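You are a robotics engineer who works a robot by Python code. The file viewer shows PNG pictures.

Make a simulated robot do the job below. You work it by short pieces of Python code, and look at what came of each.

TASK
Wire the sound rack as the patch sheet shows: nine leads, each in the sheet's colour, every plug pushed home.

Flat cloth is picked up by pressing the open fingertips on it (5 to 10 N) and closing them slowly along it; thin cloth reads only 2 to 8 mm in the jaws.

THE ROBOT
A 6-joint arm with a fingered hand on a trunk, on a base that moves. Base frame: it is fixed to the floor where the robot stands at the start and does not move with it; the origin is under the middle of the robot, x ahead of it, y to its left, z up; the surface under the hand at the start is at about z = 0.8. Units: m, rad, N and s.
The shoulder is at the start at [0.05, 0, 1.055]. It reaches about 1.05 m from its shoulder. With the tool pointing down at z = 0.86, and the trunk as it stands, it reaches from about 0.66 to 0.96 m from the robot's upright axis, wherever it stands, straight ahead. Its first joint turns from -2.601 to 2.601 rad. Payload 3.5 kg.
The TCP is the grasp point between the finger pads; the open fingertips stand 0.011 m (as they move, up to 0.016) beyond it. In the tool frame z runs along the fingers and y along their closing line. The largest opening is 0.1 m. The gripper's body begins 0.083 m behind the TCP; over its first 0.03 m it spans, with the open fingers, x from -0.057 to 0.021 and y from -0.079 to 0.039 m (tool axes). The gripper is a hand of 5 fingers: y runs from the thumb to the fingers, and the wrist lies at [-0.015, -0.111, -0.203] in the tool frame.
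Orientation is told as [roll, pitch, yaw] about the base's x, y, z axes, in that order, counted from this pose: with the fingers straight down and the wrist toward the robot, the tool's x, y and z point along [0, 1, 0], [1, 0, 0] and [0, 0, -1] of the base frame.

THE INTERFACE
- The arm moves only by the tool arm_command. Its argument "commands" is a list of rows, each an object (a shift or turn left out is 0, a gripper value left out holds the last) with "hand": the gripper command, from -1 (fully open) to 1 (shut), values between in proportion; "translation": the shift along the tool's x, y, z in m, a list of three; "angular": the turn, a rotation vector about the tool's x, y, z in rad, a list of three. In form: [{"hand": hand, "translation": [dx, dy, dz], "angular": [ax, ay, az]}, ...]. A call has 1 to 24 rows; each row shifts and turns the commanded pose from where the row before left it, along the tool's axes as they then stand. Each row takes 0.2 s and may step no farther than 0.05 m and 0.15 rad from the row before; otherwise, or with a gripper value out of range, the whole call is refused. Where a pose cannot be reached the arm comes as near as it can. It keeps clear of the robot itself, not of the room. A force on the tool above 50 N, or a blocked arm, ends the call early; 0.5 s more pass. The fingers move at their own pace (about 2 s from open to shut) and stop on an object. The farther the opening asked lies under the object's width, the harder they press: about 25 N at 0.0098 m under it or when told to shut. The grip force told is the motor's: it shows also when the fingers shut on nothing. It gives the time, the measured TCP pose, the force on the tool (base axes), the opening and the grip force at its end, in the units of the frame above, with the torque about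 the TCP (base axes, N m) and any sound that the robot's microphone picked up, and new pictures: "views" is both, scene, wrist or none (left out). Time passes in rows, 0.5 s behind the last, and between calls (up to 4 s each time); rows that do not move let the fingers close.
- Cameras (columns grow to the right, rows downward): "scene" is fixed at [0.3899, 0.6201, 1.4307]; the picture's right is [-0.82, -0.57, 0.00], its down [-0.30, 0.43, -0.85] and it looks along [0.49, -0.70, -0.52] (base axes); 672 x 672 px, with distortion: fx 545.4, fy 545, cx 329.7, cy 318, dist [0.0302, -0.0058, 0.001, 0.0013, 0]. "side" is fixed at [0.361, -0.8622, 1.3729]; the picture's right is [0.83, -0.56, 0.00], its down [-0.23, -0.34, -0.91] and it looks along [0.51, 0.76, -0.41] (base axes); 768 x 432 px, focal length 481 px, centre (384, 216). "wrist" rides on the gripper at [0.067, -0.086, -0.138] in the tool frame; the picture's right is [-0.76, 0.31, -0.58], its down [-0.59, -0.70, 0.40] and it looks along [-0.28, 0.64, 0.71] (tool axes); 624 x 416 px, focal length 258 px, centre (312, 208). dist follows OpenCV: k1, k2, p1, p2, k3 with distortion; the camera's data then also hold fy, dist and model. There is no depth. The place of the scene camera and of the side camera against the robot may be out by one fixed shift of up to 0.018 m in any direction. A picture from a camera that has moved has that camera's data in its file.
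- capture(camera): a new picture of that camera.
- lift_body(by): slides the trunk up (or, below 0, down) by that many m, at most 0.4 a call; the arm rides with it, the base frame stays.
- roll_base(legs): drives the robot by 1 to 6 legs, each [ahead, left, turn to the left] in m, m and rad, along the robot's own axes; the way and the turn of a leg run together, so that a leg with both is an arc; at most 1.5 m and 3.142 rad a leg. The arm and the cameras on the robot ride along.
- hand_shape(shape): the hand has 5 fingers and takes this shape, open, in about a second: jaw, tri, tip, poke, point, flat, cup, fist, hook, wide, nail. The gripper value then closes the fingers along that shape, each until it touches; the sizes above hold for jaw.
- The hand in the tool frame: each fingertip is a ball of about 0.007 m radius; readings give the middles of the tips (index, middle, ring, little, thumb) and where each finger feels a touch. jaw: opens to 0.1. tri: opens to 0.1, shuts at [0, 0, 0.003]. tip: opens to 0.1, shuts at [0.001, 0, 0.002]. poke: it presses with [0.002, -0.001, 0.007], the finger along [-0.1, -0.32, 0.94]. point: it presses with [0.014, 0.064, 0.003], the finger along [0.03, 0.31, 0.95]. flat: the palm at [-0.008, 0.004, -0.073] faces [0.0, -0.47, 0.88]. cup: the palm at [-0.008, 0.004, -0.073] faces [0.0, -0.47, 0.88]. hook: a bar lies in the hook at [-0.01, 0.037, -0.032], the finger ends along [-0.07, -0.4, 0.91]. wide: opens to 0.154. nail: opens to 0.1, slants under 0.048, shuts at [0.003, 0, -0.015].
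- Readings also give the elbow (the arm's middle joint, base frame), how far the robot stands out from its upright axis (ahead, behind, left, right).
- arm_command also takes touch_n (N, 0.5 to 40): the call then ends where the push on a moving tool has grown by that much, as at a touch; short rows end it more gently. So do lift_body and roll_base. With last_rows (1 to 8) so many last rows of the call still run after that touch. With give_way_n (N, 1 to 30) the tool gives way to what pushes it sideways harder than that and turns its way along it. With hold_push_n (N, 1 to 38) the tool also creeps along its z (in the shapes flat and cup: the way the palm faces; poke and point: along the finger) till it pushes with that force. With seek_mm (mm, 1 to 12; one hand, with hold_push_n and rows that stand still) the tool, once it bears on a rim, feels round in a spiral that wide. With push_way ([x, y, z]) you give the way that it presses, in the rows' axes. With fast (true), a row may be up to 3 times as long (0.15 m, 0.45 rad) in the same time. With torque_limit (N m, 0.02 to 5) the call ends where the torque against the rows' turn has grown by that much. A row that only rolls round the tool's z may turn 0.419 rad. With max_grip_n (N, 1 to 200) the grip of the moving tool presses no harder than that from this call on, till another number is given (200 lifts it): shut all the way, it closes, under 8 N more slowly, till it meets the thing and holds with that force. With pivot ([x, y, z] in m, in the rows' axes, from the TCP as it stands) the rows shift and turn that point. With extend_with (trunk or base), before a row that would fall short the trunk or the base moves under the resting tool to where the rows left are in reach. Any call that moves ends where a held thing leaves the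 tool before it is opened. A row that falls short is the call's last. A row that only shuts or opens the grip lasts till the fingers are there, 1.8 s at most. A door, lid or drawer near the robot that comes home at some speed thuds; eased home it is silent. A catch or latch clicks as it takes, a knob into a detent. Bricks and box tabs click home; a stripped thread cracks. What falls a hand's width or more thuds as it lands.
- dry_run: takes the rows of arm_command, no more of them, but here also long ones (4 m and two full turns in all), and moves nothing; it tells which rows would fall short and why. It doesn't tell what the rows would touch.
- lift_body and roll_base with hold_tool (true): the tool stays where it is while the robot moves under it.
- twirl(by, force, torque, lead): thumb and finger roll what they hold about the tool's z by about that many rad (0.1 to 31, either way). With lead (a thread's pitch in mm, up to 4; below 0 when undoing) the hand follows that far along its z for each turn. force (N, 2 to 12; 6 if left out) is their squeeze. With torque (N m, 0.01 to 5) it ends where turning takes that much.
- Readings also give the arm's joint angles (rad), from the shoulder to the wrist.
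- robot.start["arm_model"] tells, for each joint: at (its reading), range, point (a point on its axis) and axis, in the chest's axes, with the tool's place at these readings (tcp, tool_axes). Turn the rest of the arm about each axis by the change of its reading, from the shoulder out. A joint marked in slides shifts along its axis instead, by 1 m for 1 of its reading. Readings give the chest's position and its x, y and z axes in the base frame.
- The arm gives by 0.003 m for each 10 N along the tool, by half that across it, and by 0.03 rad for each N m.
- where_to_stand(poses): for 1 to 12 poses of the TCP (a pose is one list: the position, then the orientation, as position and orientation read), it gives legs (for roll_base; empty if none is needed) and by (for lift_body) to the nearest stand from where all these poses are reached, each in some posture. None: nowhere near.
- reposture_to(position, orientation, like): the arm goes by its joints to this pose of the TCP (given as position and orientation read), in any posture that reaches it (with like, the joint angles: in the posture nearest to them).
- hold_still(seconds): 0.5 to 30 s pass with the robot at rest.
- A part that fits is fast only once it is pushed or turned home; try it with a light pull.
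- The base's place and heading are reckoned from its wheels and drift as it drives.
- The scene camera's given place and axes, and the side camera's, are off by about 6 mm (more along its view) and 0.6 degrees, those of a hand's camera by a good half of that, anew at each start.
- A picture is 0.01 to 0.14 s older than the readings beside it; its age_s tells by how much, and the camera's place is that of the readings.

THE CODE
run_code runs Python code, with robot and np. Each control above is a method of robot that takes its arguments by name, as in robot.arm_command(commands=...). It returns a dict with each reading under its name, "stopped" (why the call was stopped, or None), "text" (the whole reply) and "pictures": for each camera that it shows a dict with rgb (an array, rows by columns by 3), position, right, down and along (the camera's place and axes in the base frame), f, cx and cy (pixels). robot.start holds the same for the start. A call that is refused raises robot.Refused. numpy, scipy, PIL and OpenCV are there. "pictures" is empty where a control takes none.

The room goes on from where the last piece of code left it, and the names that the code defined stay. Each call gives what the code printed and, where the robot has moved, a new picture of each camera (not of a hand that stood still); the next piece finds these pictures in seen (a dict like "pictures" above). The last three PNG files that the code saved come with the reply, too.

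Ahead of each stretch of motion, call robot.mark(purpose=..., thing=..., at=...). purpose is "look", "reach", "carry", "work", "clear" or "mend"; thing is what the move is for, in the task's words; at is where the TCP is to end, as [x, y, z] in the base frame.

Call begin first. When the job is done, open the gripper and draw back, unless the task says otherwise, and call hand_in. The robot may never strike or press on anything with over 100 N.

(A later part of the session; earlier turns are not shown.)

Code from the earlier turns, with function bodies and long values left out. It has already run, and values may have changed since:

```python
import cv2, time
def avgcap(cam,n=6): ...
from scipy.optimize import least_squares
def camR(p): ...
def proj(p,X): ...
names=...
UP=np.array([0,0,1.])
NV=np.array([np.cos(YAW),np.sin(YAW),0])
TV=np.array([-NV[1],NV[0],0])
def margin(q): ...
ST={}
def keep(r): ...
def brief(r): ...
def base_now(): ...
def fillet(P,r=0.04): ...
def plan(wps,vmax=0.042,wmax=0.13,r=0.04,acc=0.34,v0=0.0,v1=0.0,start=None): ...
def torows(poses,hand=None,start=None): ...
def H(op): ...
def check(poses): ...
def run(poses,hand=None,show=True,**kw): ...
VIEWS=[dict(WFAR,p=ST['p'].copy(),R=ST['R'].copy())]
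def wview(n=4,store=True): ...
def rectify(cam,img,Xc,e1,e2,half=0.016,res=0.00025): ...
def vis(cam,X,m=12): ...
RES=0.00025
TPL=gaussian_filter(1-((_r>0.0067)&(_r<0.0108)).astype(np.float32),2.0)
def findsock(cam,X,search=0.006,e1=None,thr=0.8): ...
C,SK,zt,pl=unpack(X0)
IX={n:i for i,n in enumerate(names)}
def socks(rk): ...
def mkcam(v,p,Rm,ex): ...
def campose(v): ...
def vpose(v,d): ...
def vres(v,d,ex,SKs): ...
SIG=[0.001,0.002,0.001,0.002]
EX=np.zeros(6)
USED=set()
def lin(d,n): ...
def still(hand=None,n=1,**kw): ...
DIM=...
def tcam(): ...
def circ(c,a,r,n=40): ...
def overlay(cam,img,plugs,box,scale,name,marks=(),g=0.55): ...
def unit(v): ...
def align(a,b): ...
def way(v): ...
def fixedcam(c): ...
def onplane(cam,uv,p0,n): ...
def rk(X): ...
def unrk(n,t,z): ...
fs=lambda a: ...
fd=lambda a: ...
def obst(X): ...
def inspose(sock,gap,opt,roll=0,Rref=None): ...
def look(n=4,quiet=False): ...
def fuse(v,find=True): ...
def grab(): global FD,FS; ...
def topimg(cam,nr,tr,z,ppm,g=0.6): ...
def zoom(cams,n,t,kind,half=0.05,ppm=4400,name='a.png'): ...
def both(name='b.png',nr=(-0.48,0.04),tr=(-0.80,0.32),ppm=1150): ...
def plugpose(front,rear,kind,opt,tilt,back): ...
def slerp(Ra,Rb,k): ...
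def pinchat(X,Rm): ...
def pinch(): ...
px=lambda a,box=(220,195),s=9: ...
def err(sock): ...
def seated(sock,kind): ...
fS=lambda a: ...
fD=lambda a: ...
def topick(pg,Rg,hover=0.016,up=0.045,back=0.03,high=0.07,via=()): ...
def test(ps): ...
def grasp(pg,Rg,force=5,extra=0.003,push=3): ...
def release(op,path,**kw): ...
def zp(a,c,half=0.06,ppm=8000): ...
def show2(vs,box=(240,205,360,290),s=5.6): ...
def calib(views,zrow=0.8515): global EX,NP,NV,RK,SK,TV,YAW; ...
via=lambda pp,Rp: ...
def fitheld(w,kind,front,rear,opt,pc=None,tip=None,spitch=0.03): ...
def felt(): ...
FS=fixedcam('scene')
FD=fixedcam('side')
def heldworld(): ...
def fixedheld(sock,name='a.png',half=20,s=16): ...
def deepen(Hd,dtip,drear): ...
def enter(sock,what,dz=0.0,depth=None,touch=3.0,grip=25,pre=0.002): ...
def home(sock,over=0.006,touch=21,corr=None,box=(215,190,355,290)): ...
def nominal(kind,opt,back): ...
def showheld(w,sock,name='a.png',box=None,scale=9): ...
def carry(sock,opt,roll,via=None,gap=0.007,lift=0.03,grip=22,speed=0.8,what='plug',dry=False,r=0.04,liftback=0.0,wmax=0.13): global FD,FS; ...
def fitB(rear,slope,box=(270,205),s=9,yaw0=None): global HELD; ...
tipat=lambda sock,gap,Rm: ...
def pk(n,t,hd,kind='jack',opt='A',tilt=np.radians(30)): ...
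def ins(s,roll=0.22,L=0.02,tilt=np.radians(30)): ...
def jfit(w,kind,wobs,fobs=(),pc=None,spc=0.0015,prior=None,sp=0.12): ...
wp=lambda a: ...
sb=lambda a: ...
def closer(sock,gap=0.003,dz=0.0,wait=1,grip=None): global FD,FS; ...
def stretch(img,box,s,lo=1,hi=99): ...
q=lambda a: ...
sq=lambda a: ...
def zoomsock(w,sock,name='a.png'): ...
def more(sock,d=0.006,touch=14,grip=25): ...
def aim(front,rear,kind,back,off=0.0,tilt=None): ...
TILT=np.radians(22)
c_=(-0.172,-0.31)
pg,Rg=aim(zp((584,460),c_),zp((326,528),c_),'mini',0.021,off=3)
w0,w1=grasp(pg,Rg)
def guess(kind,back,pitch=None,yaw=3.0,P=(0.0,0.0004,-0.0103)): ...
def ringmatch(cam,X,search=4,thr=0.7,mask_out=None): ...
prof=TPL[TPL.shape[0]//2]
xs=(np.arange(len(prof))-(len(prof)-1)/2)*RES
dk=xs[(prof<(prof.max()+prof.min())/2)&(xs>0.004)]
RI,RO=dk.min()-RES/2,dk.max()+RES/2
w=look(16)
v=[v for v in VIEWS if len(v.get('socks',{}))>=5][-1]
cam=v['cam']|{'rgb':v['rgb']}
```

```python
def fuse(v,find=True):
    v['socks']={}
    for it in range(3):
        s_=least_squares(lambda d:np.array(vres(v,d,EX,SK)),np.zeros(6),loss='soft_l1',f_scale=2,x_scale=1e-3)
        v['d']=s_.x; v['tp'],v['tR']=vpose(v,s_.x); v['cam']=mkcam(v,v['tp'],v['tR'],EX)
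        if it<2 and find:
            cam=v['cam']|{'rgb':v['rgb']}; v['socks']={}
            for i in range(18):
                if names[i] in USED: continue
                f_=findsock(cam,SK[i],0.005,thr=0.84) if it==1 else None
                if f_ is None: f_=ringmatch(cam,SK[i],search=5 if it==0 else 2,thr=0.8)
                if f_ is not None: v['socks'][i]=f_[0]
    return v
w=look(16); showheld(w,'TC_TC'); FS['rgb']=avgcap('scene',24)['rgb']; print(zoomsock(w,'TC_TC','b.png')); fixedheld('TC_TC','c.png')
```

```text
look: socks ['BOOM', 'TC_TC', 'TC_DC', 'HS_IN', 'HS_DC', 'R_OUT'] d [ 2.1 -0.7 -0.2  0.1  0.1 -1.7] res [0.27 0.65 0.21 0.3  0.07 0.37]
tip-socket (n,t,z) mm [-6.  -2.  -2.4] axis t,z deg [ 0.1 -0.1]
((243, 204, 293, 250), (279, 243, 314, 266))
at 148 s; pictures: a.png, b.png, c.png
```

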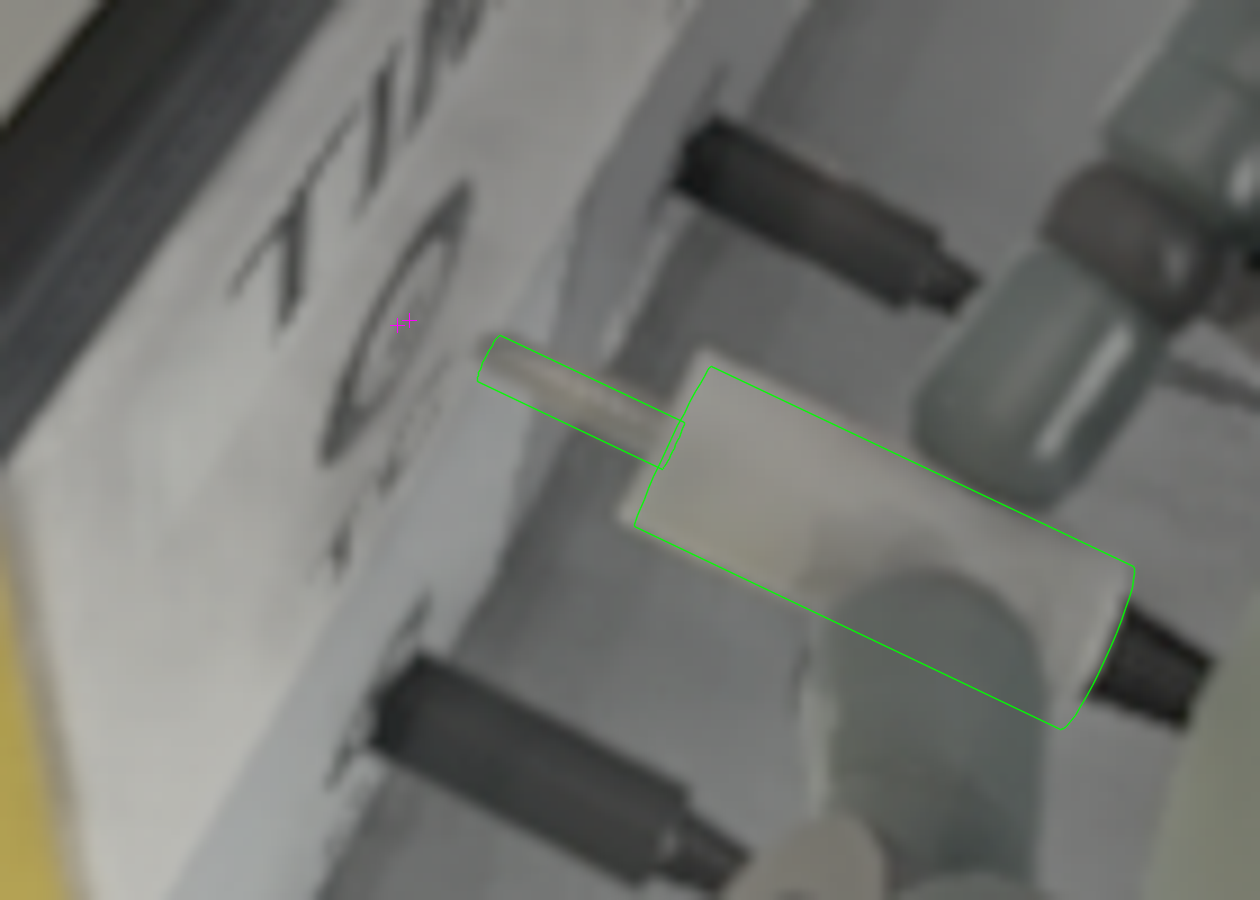

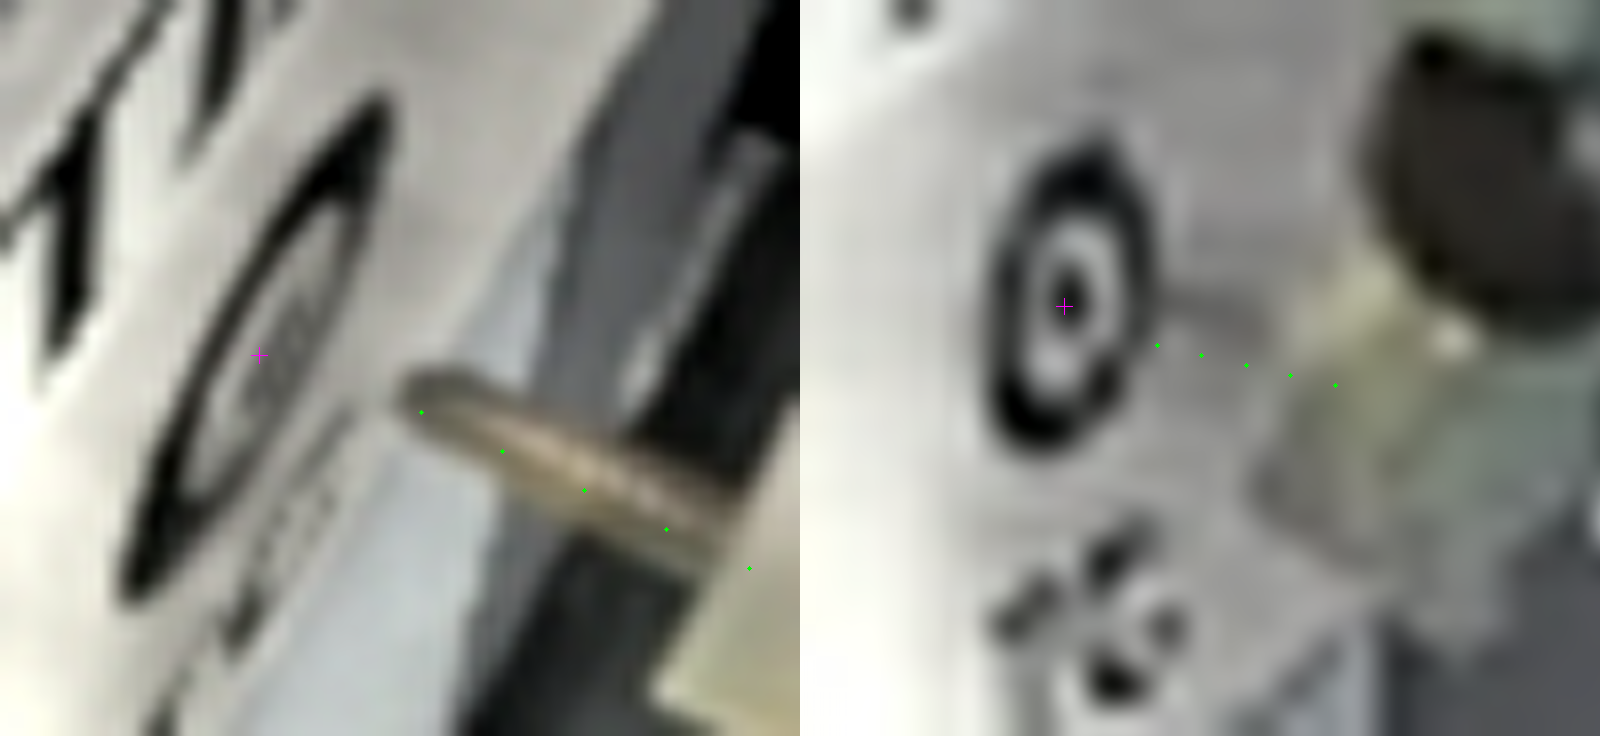

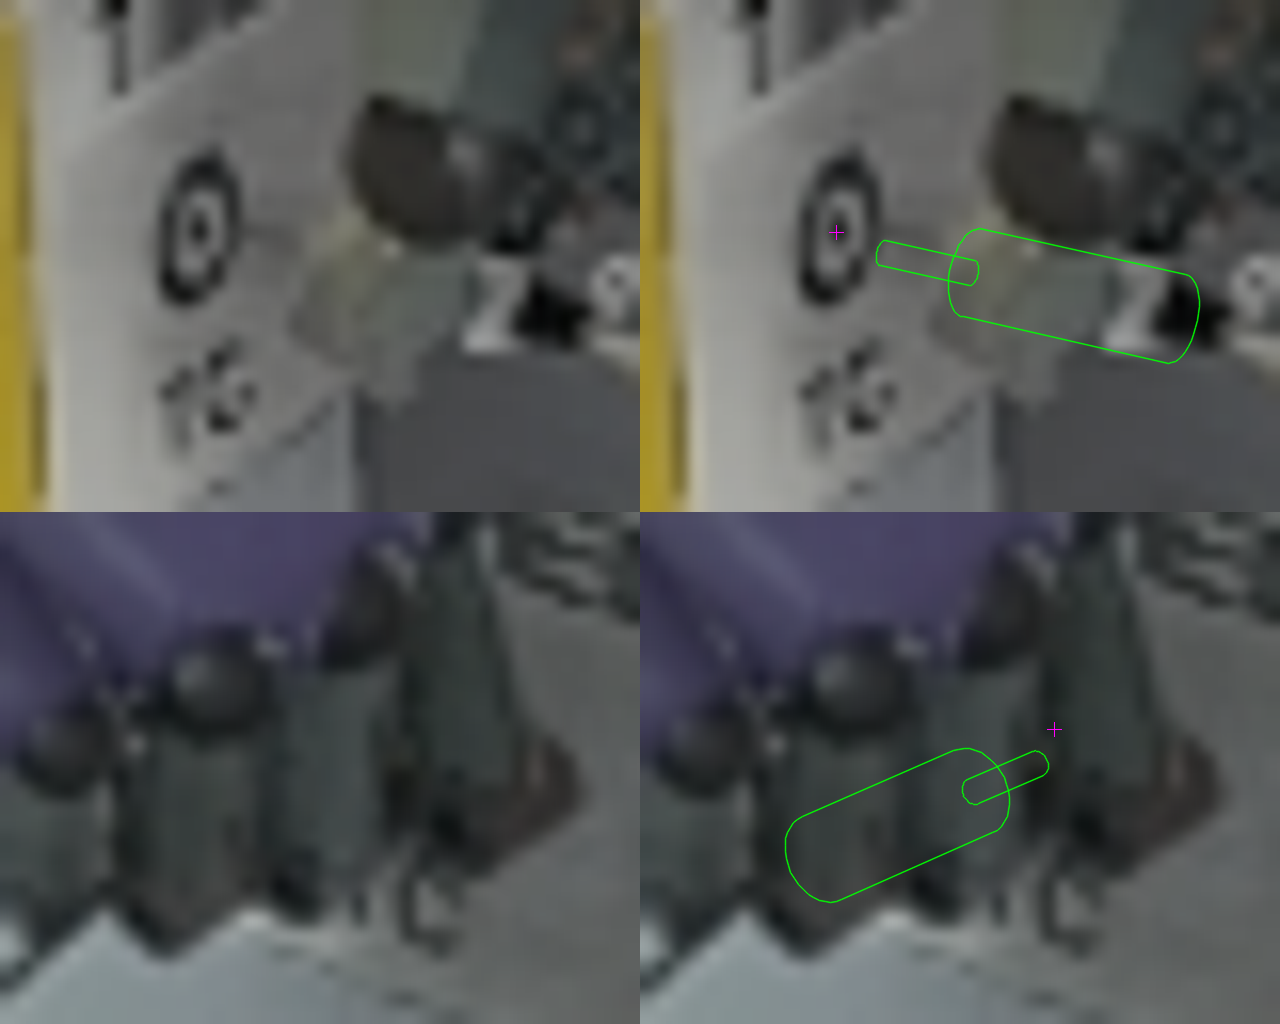

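```python
def frames(sock,bb):
    global zq,zs,fq,dq
    b1,b2=bb; zq=lambda a:px(a,b1[:2],16); zs=lambda a:px((a[0]-800,a[1]),b2[:2],32)
    u,v=proj(FS,SK[IX[sock]]-0.02*NV)[0].round().astype(int); fq=lambda a:px(a,(u-20,v-16),16)
    u2,v2=proj(FD,SK[IX[sock]]-0.02*NV)[0].round().astype(int); dq=lambda a:px((a[0],a[1]-512),(u2-20,v2-16),16)
frames('TC_TC',((243,204),(279,243)))
off=proj(FS,SK[IX['TC_TC']])[0]-zs((1067,299)); print(off)
HELD=jfit(w,'mini',[('front',wp((663,433)),0.4),('rear',wp((1102,648)),0.5),('axis',zq((607,485)),0.3),('tip',zq((405,393)),0.4)],
   [(FS,'axis',zs((1215,322))+off,0.35),(FS,'rear',fq((522,308))+off,0.4)],pc=felt(),spc=0.003)
showheld(w,'TC_TC'); zoomsock(w,'TC_TC','b.png'); fixedheld('TC_TC','c.png')
```

```text
[-0.0862  0.2071]
res [-0.   0.1  0.1  0.2 -0.3  1.   0.8 -1.5 -0.4  0.4  0.1 -0.7 -0.2  1.  -1.5] 
 axis at pinch [  1.8  -1.1 -12.5] behind front 21.2 pitch 22.0 yaw 2.8
tip-socket (n,t,z) mm [-5.5 -1.2  0.3] axis t,z deg [-0.8 -0.2]
at 148 s; pictures: a.png, b.png, c.png
```

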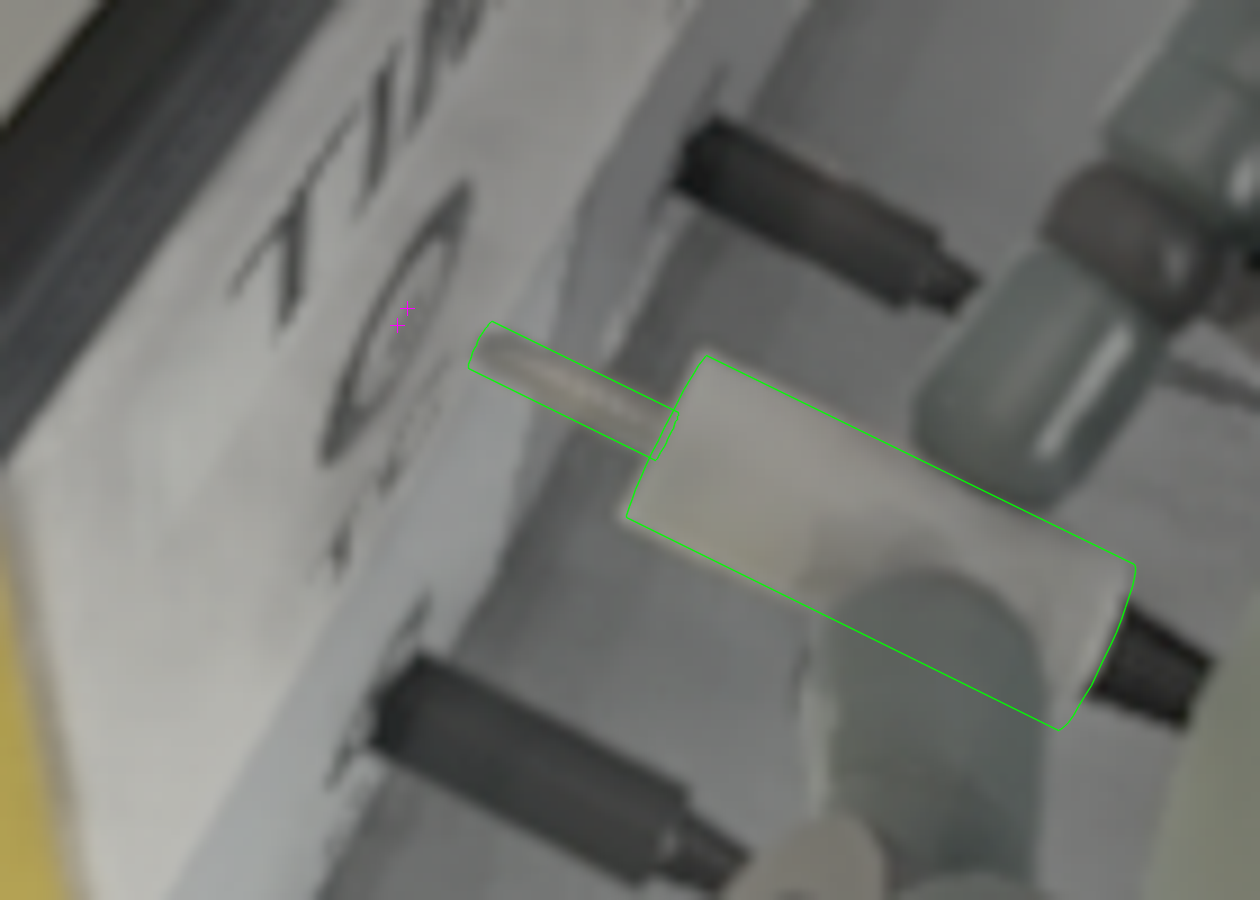

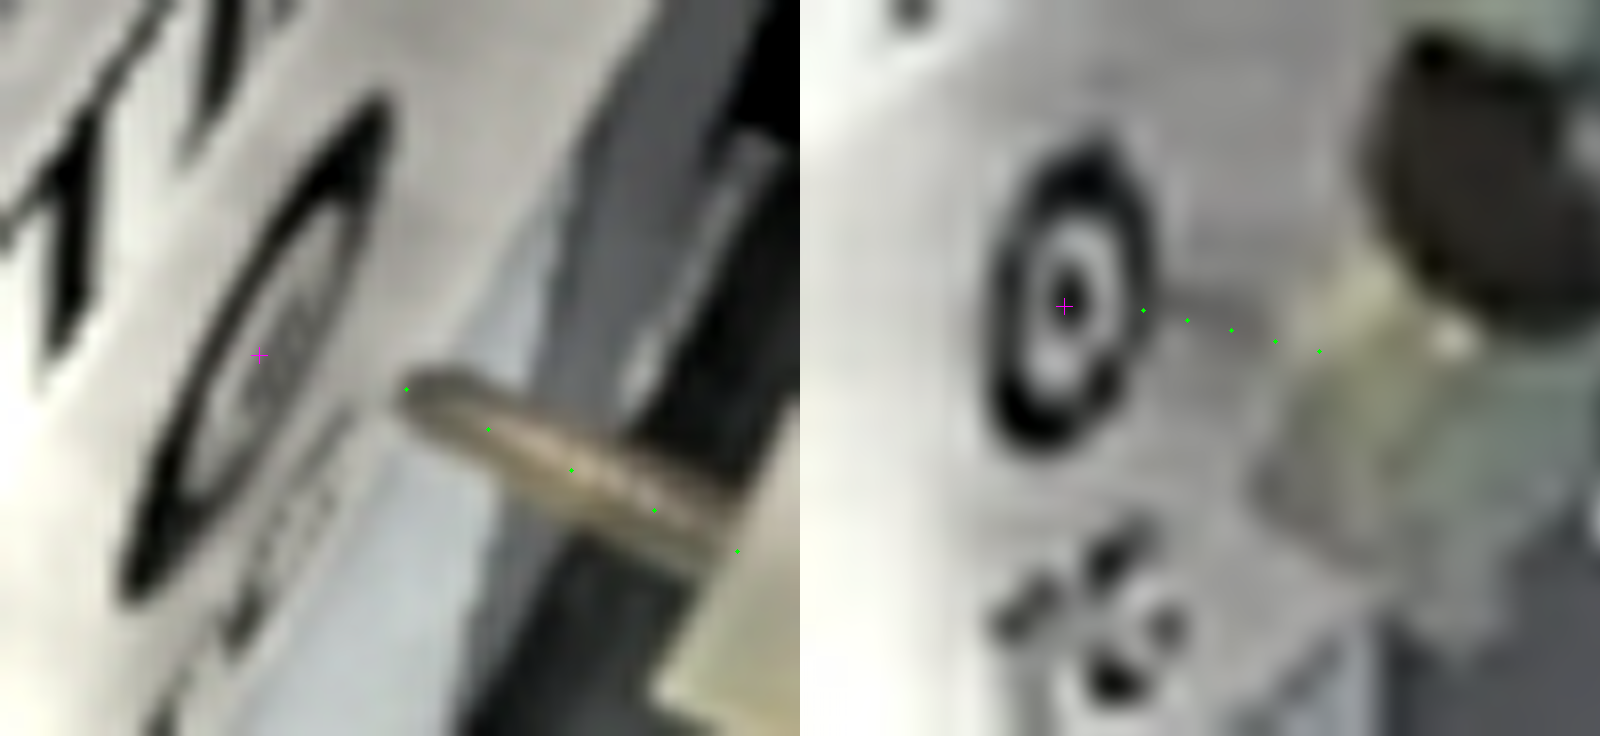

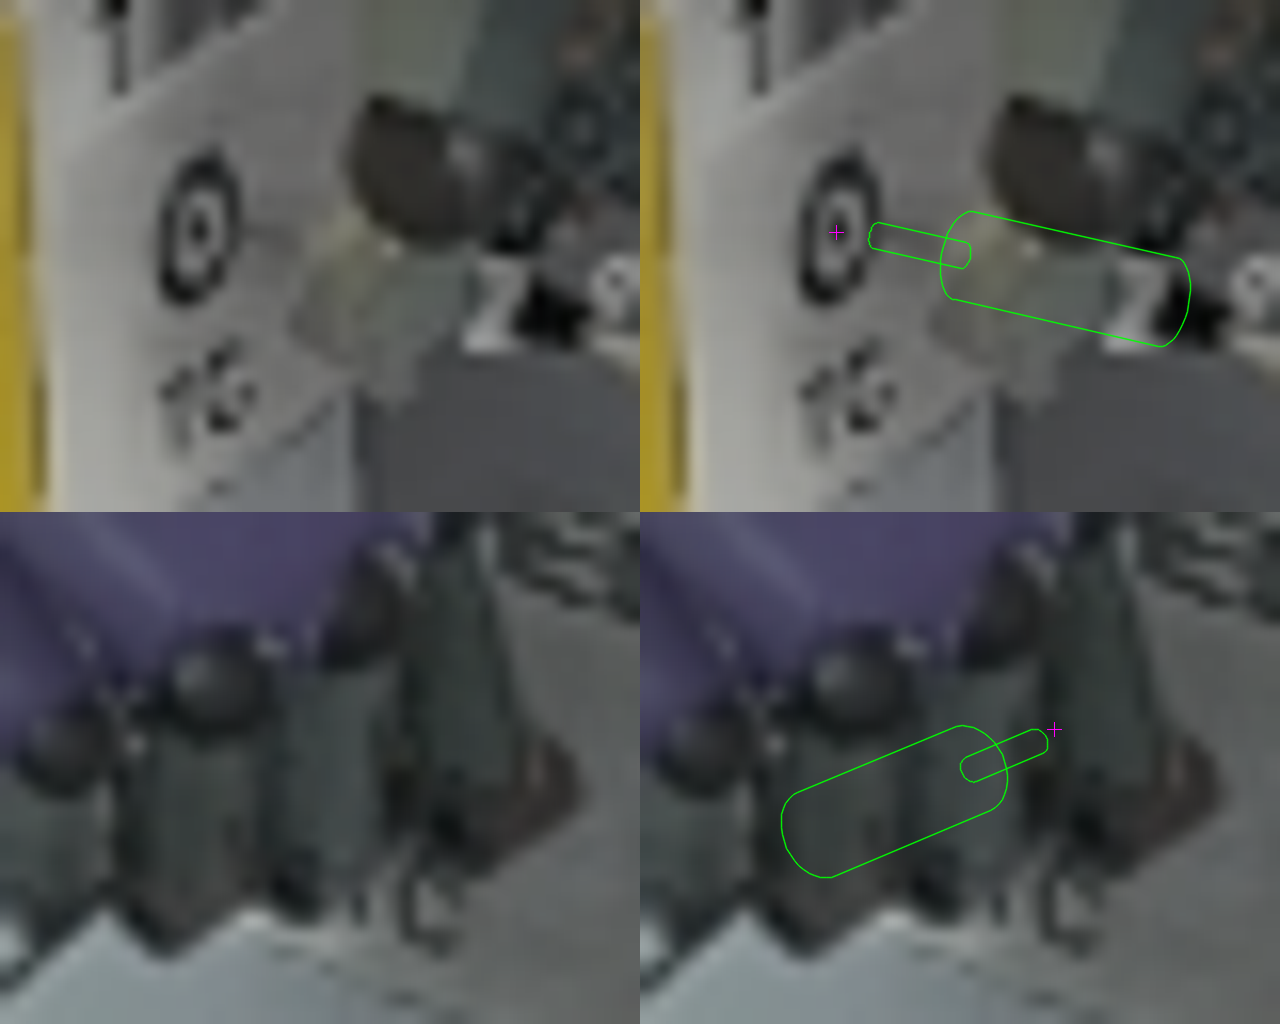

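```python
def near(sock,gap=0.0015,grip=None):
    w=closer(sock,gap,grip=grip); w=look(16,True); FS['rgb']=avgcap('scene',16)['rgb']; showheld(w,sock); bb=zoomsock(w,sock,'b.png'); frames(sock,bb); return w
w=near('TC_TC')
```

```text
time: 149.0 | position: [1.0585, -0.2157, 0.928] | orientation: [0.385, 0.079, -1.406] | contact_force: [-0.1, 0.4, -0.4] | wrist_torque: [-0.03, -0.02, 0.05] | opening: 0.0044 | finger_force: 6.2 | fingertips: [[0.0038, 0.0089, -0.0148], [-0.0073, -0.0145, -0.0486], [-0.0229, -0.019, -0.0544], [-0.0314, -0.0173, -0.0634], [0.0032, -0.0119, -0.0148]] | touch: [[0.0033, 0.0049, -0.0121], -, -, -, [0.0035, -0.0052, -0.0133]] | joint angles: [-0.035, 1.518, 0.0, 0.178, -0.574, -1.145, 1.723] | joints allow a turn about the tool's z of: [1.571, -1.047]
   off target mm [ 0.2 -0.1  0.7] rad [-0.001  0.003 -0.005]
look: socks ['BOOM', 'TC_TC', 'TC_DC', 'HS_IN', 'HS_DC', 'R_OUT'] d [ 0.2  0.4 -0.1 -0.2 -0.5  0. ] res [0.28 0.53 0.16 0.17 0.03 0.49]
tip-socket (n,t,z) mm [-1.1  0.1  0.5] axis t,z deg [-0.3 -0.2]
tip-socket (n,t,z) mm [-1.1  0.1  0.4] axis t,z deg [-0.3 -0.1]
at 149 s; pictures: scene, wrist, side, a.png, b.png
```

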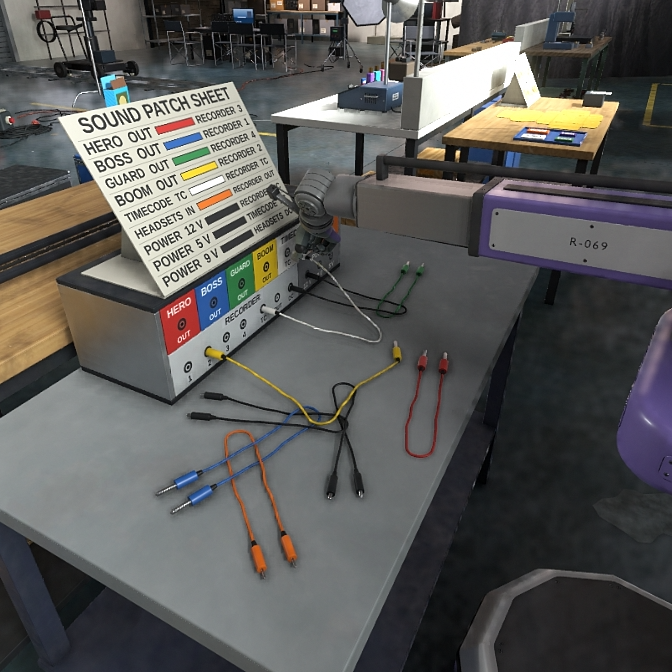

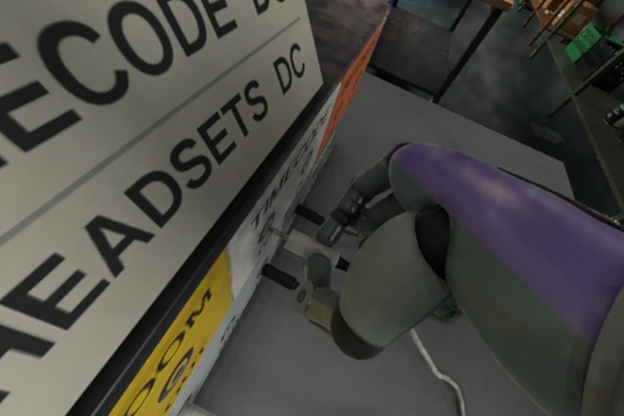

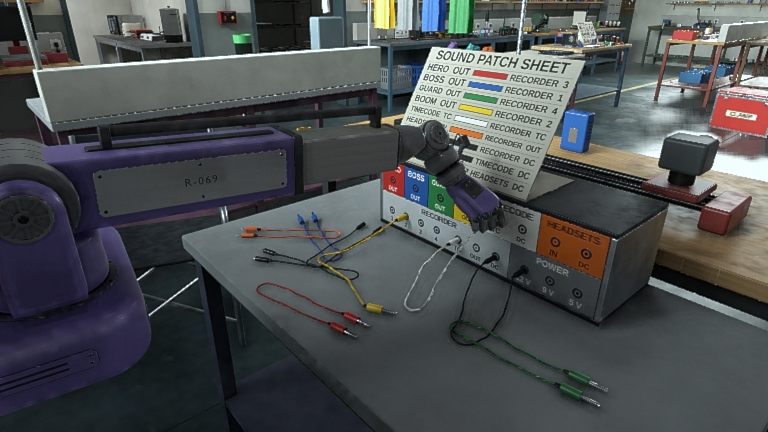

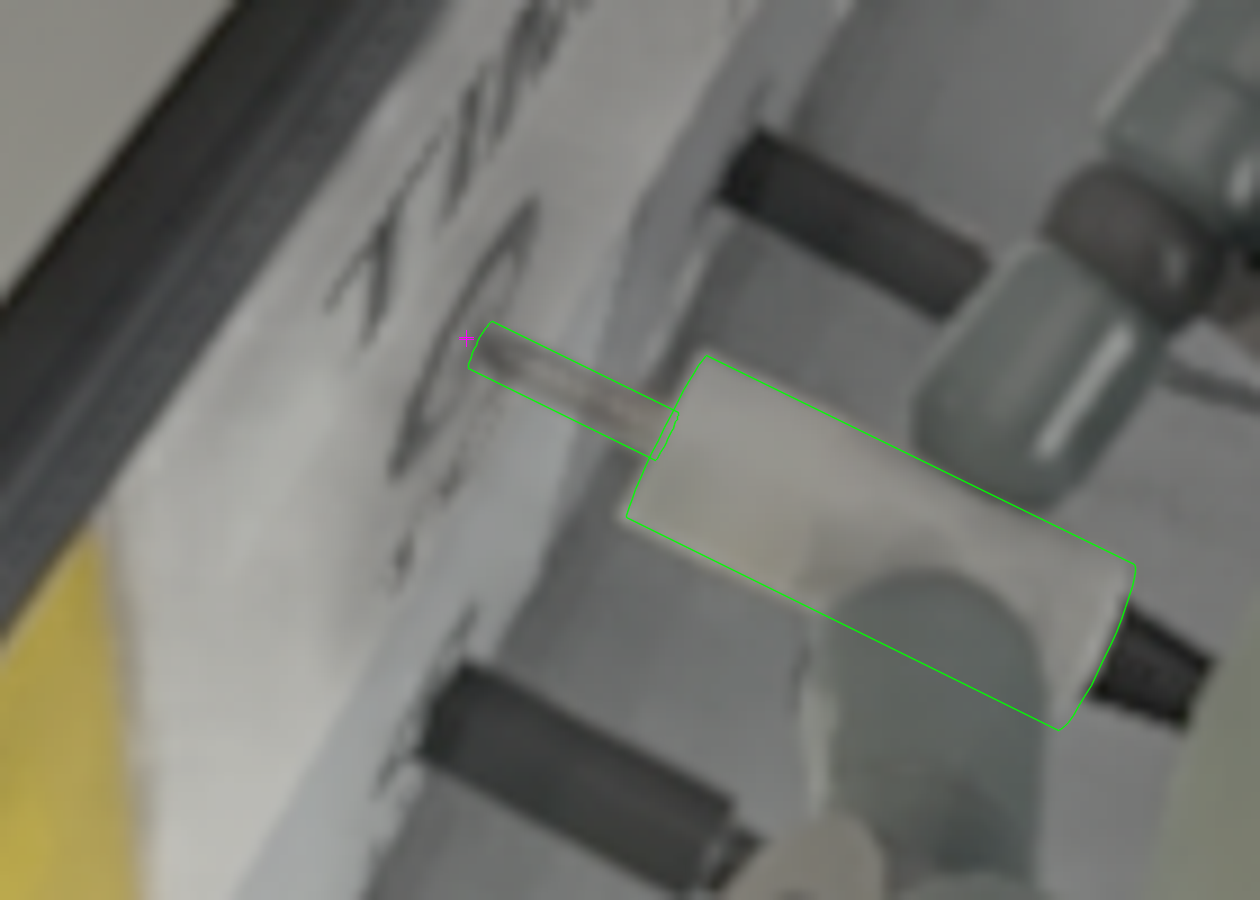

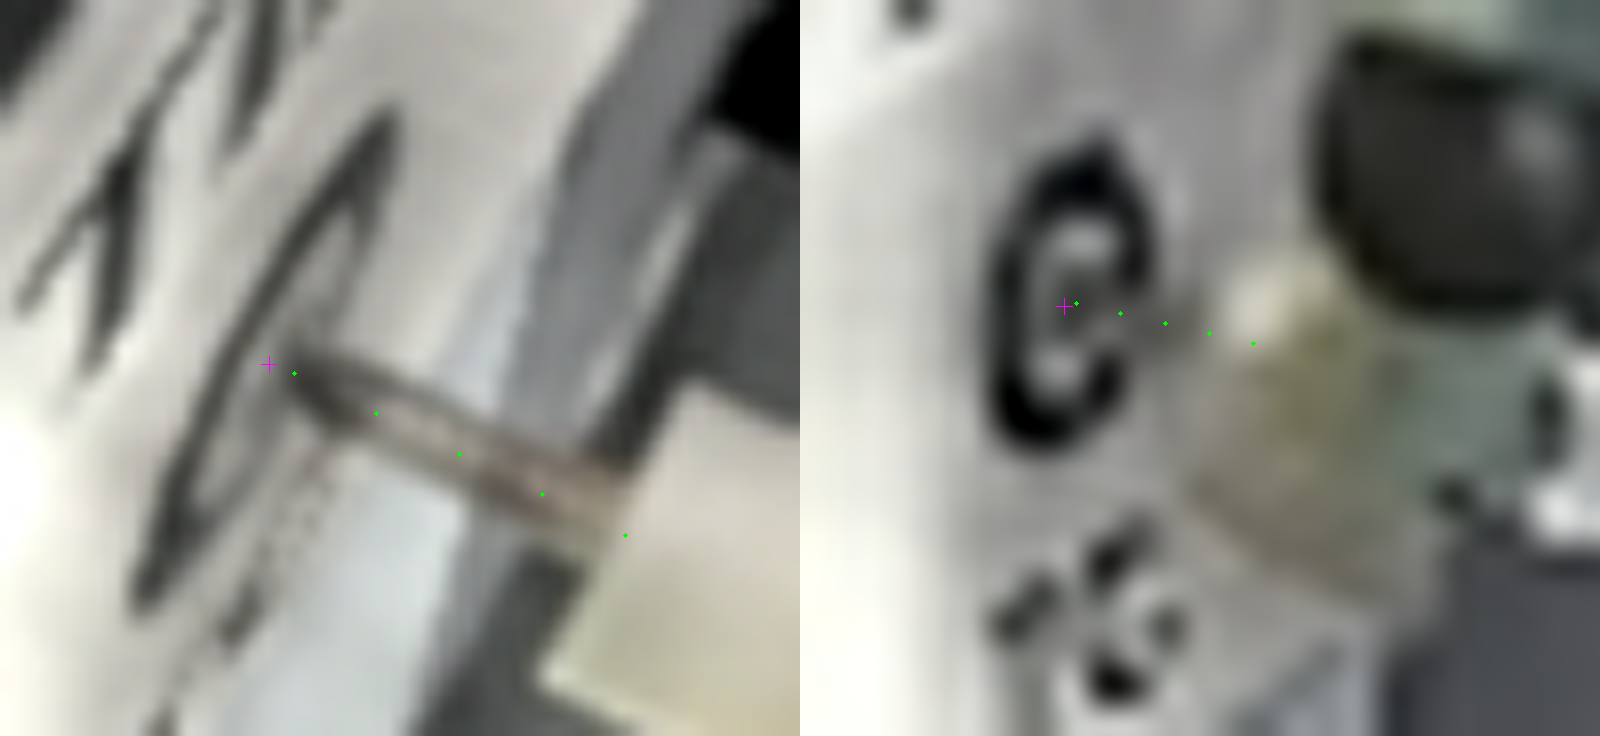

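```python
def push_in(sock,what,depth=0.007,touch=3.0,corr=np.zeros(3),grip=None):
    e=err(sock); d=depth-e[0]; n=max(2,int(np.ceil(d/0.003)))
    robot.mark(purpose="work",thing=what,at=[float(x) for x in ST['p']+(DIM[HELD['kind']]['pin']-e[0])*NV])
    ps=[(ST['p']+corr*min(1,(i+1)/1.0)+NV*d*(i+1)/n,ST['R']) for i in range(n)]
    kw={} if grip is None else {'max_grip_n':grip}
    r=run(ps,1.0,touch_n=touch,**kw); w=look(4); e=err(sock); print('entered',(e*1000).round(1)); showheld(w,sock); return w,e,r
w,e,r=push_in('TC_TC',"white lead into TIMECODE TC",depth=0.006)
if e[0]>0.0036:
    w,r=home('TC_TC',over=0.009,touch=20); print(USED)
```

```text
time: 150.4 | position: [1.0626, -0.2137, 0.9276] | orientation: [0.386, 0.081, -1.406] | contact_force: [-0.2, -0.5, -0.5] | wrist_torque: [0.04, -0.05, -0.04] | opening: 0.0039 | finger_force: 10.0 | fingertips: [[0.0054, 0.0086, -0.0148], [-0.0073, -0.0145, -0.0486], [-0.0225, -0.0193, -0.0554], [-0.0325, -0.0168, -0.0629], [0.0023, -0.0107, -0.0139]] | touch: [[0.0048, 0.0054, -0.0138], -, -, -, [0.0023, -0.0065, -0.012]] | joint angles: [-0.037, 1.518, 0.0, 0.182, -0.574, -1.145, 1.724] | joints allow a turn about the tool's z of: [1.571, -1.047] | stopped in row 3: the force on the tool changed by as much as was asked; the commanded pose now lies on the row's line, as far along as the tool got
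   off target mm [-3.1  0.8 -0.2] rad [ 0.002  0.    -0.   ]
look: socks ['TC_TC', 'TC_DC', 'HS_IN', 'HS_DC', 'R_OUT'] d [ 1.  -0.3  0.9 -1.8 -1.1 -0.6] res [0.06 0.17 0.25 0.12 0.06]
entered [4.  0.8 1.1]
tip-socket (n,t,z) mm [4.  0.8 1.1] axis t,z deg [-0.3 -0.1]
time: 151.6 | position: [1.075, -0.2119, 0.928] | orientation: [0.387, 0.078, -1.399] | contact_force: [-17.8, -0.6, 1.4] | wrist_torque: [0.03, -0.2, -0.08] | opening: 0.0035 | finger_force: 24.9 | fingertips: [[0.0042, 0.0082, -0.0153], [-0.0073, -0.0145, -0.0486], [-0.0225, -0.0193, -0.0554], [-0.0325, -0.0168, -0.0629], [0.0009, -0.0106, -0.0152]] | touch: [[0.0016, 0.0051, -0.0119], -, -, -, [0.0023, -0.0057, -0.0109]] | joint angles: [-0.037, 1.518, 0.0, 0.195, -0.574, -1.143, 1.719] | joints allow a turn about the tool's z of: [1.571, -1.047] | heard: snap
   off target mm [-7.5 -0.1 -0.3] rad [-0.001 -0.     0.008]
look: socks [] d [-0.1 -0.   0.6  0.3  1.2 -1.5] res []
tip-socket [15.5  1.7  1.2]
{'R2', 'R_DC', 'R_TC', 'TC_TC', 'P12'}
at 152 s; pictures: scene, wrist, side, a.png
```

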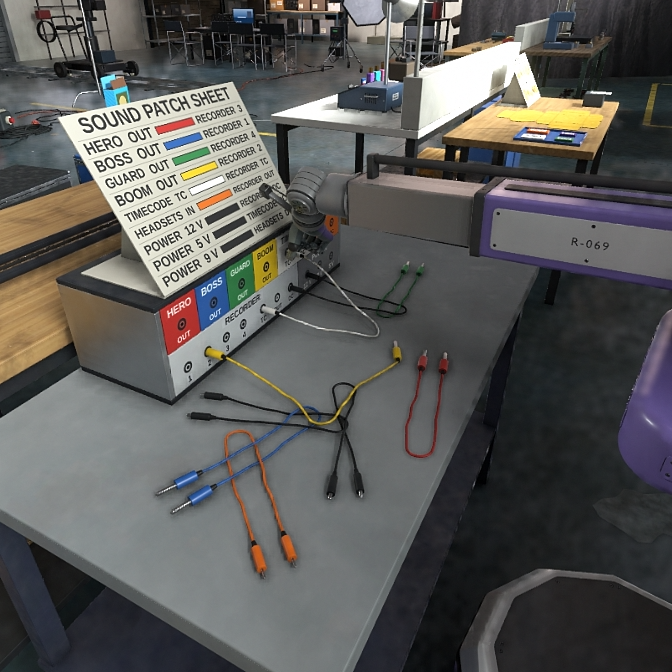

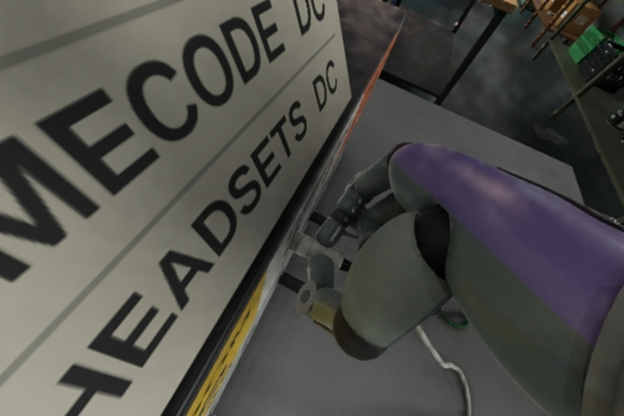

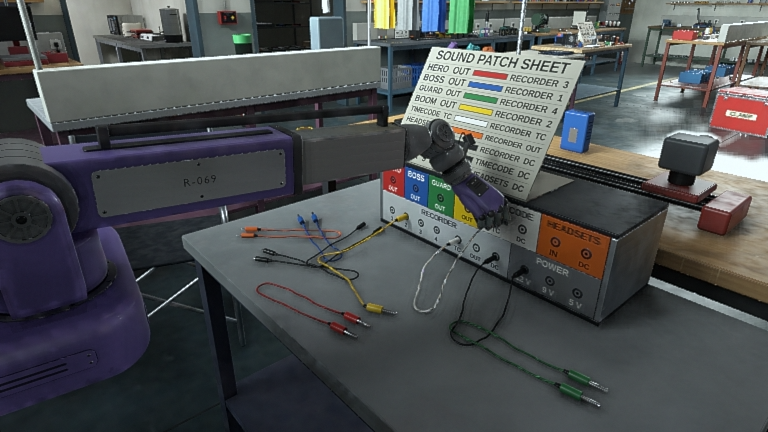

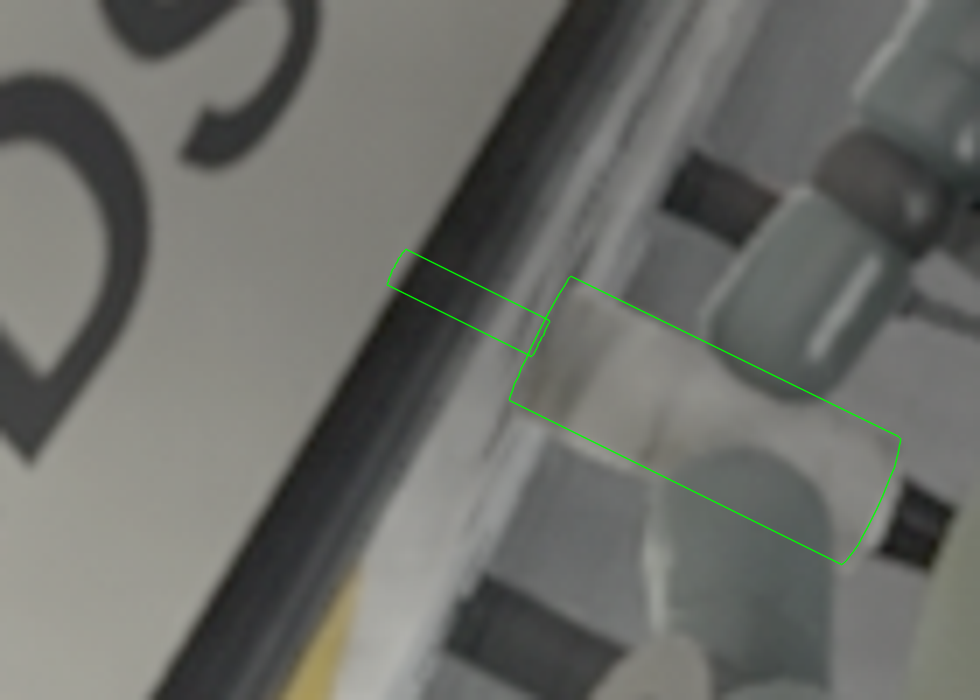

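```python
FS['rgb']=avgcap('scene',8)['rgb']; FD['rgb']=avgcap('side',8)['rgb']
c_=(-0.18,-0.645); zoom([FS,FD],*c_,'jack',0.06,6000); both()
```

```text
at 152 s; pictures: a.png, b.png
```

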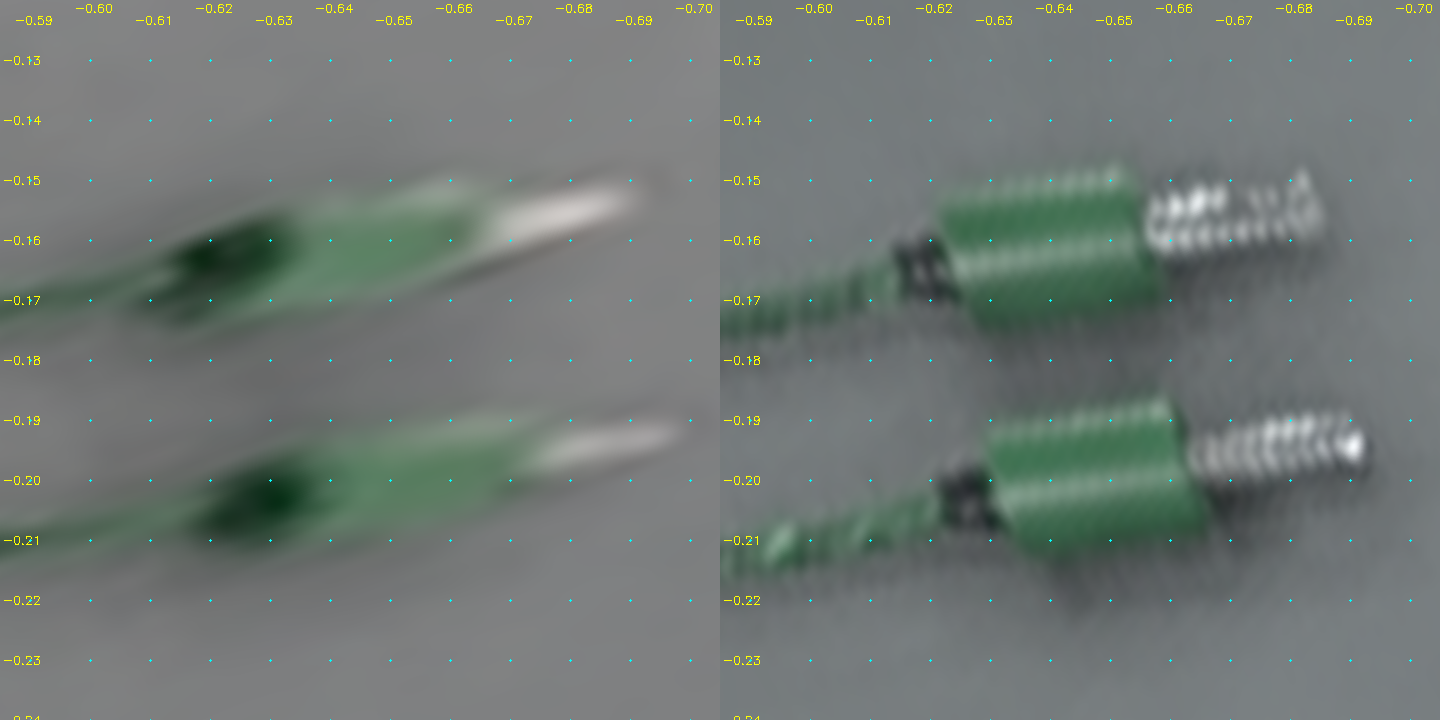

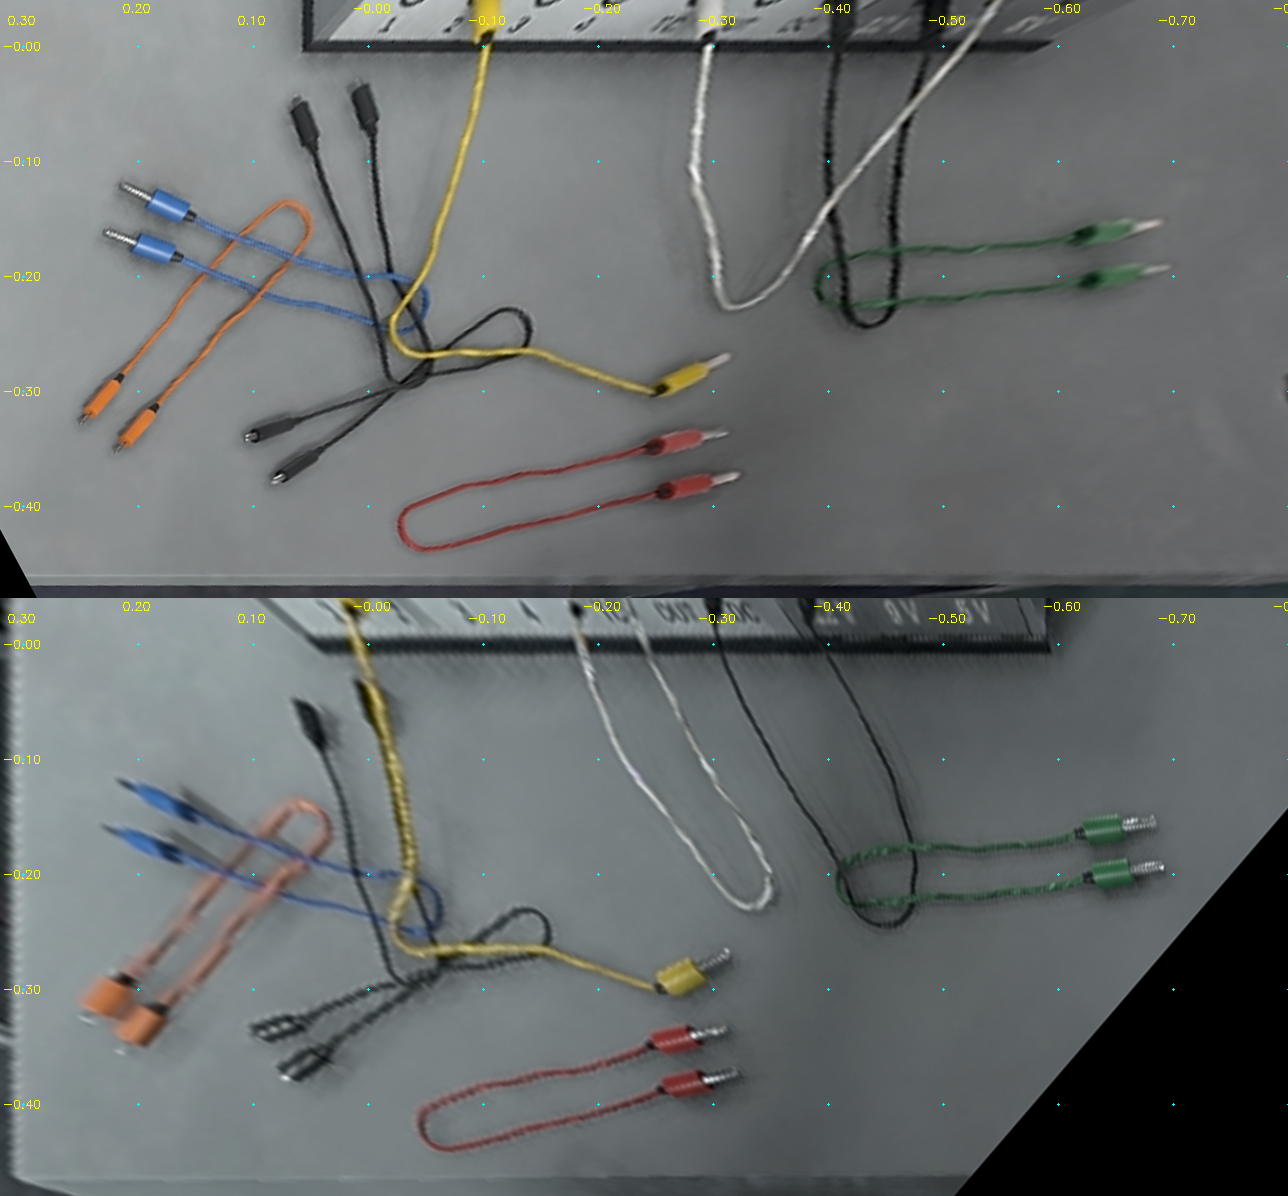

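```python
TILT=np.radians(29)
pg,Rg=aim((-0.1595,-0.656),(-0.164,-0.6245),'jack',0.021,off=3); check([(pg,Rg)])
path=topick(pg,Rg,hover=0.018,up=0.03,back=0.05,high=0.07)
ok=test(path((ST['p'],ST['R']))+[(pg,Rg)])
if ok:
    robot.mark(purpose="reach",thing="green lead's first plug",at=[float(x) for x in pg])
    r=release(0.024,path); w=look(6); print(rk(pinch()))
    c_=(-0.165,-0.645); zoom([w['cam']|{'rgb':w['rgb']}],*c_,'jack',0.06,8000)
```

```text
1 rows; clear {'rack': (0.015, 'wrist'), 'sheet': (0.08, 'wrist'), 'table': (0.001, 'thumbip')} slide 0.325..0.325 q5 -1.66..-1.66 |q4| 0.73 |q6| 2.75 dq 0.00
19 rows; clear {'rack': (0.015, 'wrist'), 'sheet': (0.034, 'idxk'), 'table': (0.001, 'thumbip')} slide 0.152..0.325 q5 -1.73..-1.15 |q4| 0.76 |q6| 2.75 dq 0.10
every row is in reach
18 rows; clear {'rack': (0.015, 'wrist'), 'sheet': (0.034, 'idxk'), 'table': (0.019, 'thumbip')} slide 0.152..0.321 q5 -1.73..-1.15 |q4| 0.76 |q6| 2.73 dq 0.10
time: 157.3 | position: [0.9688, -0.5318, 0.8085] | orientation: [0.501, 0.004, -2.821] | contact_force: [-0.5, -0.4, -0.1] | wrist_torque: [-0.02, -0.01, 0.01] | opening: 0.0246 | finger_force: 0.1 | fingertips: [[0.0016, 0.0201, -0.0144], [-0.0085, -0.0124, -0.0316], [-0.0224, -0.0169, -0.0399], [-0.033, -0.016, -0.0493], [0.0034, -0.0201, -0.015]] | joint angles: [0.304, 1.351, 0.0, 0.318, -0.728, -1.669, 2.733] | joints allow a turn about the tool's z of: [0.349, -2.269]
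   off target mm [ 1.8 -0.8 -3.5]
look: socks [] d [-0.2  1.  -0.2  0.1 -0.4 -1.1] res []
[-0.161  -0.6354  0.8228]
at 157 s; pictures: scene, wrist, side, a.png
```

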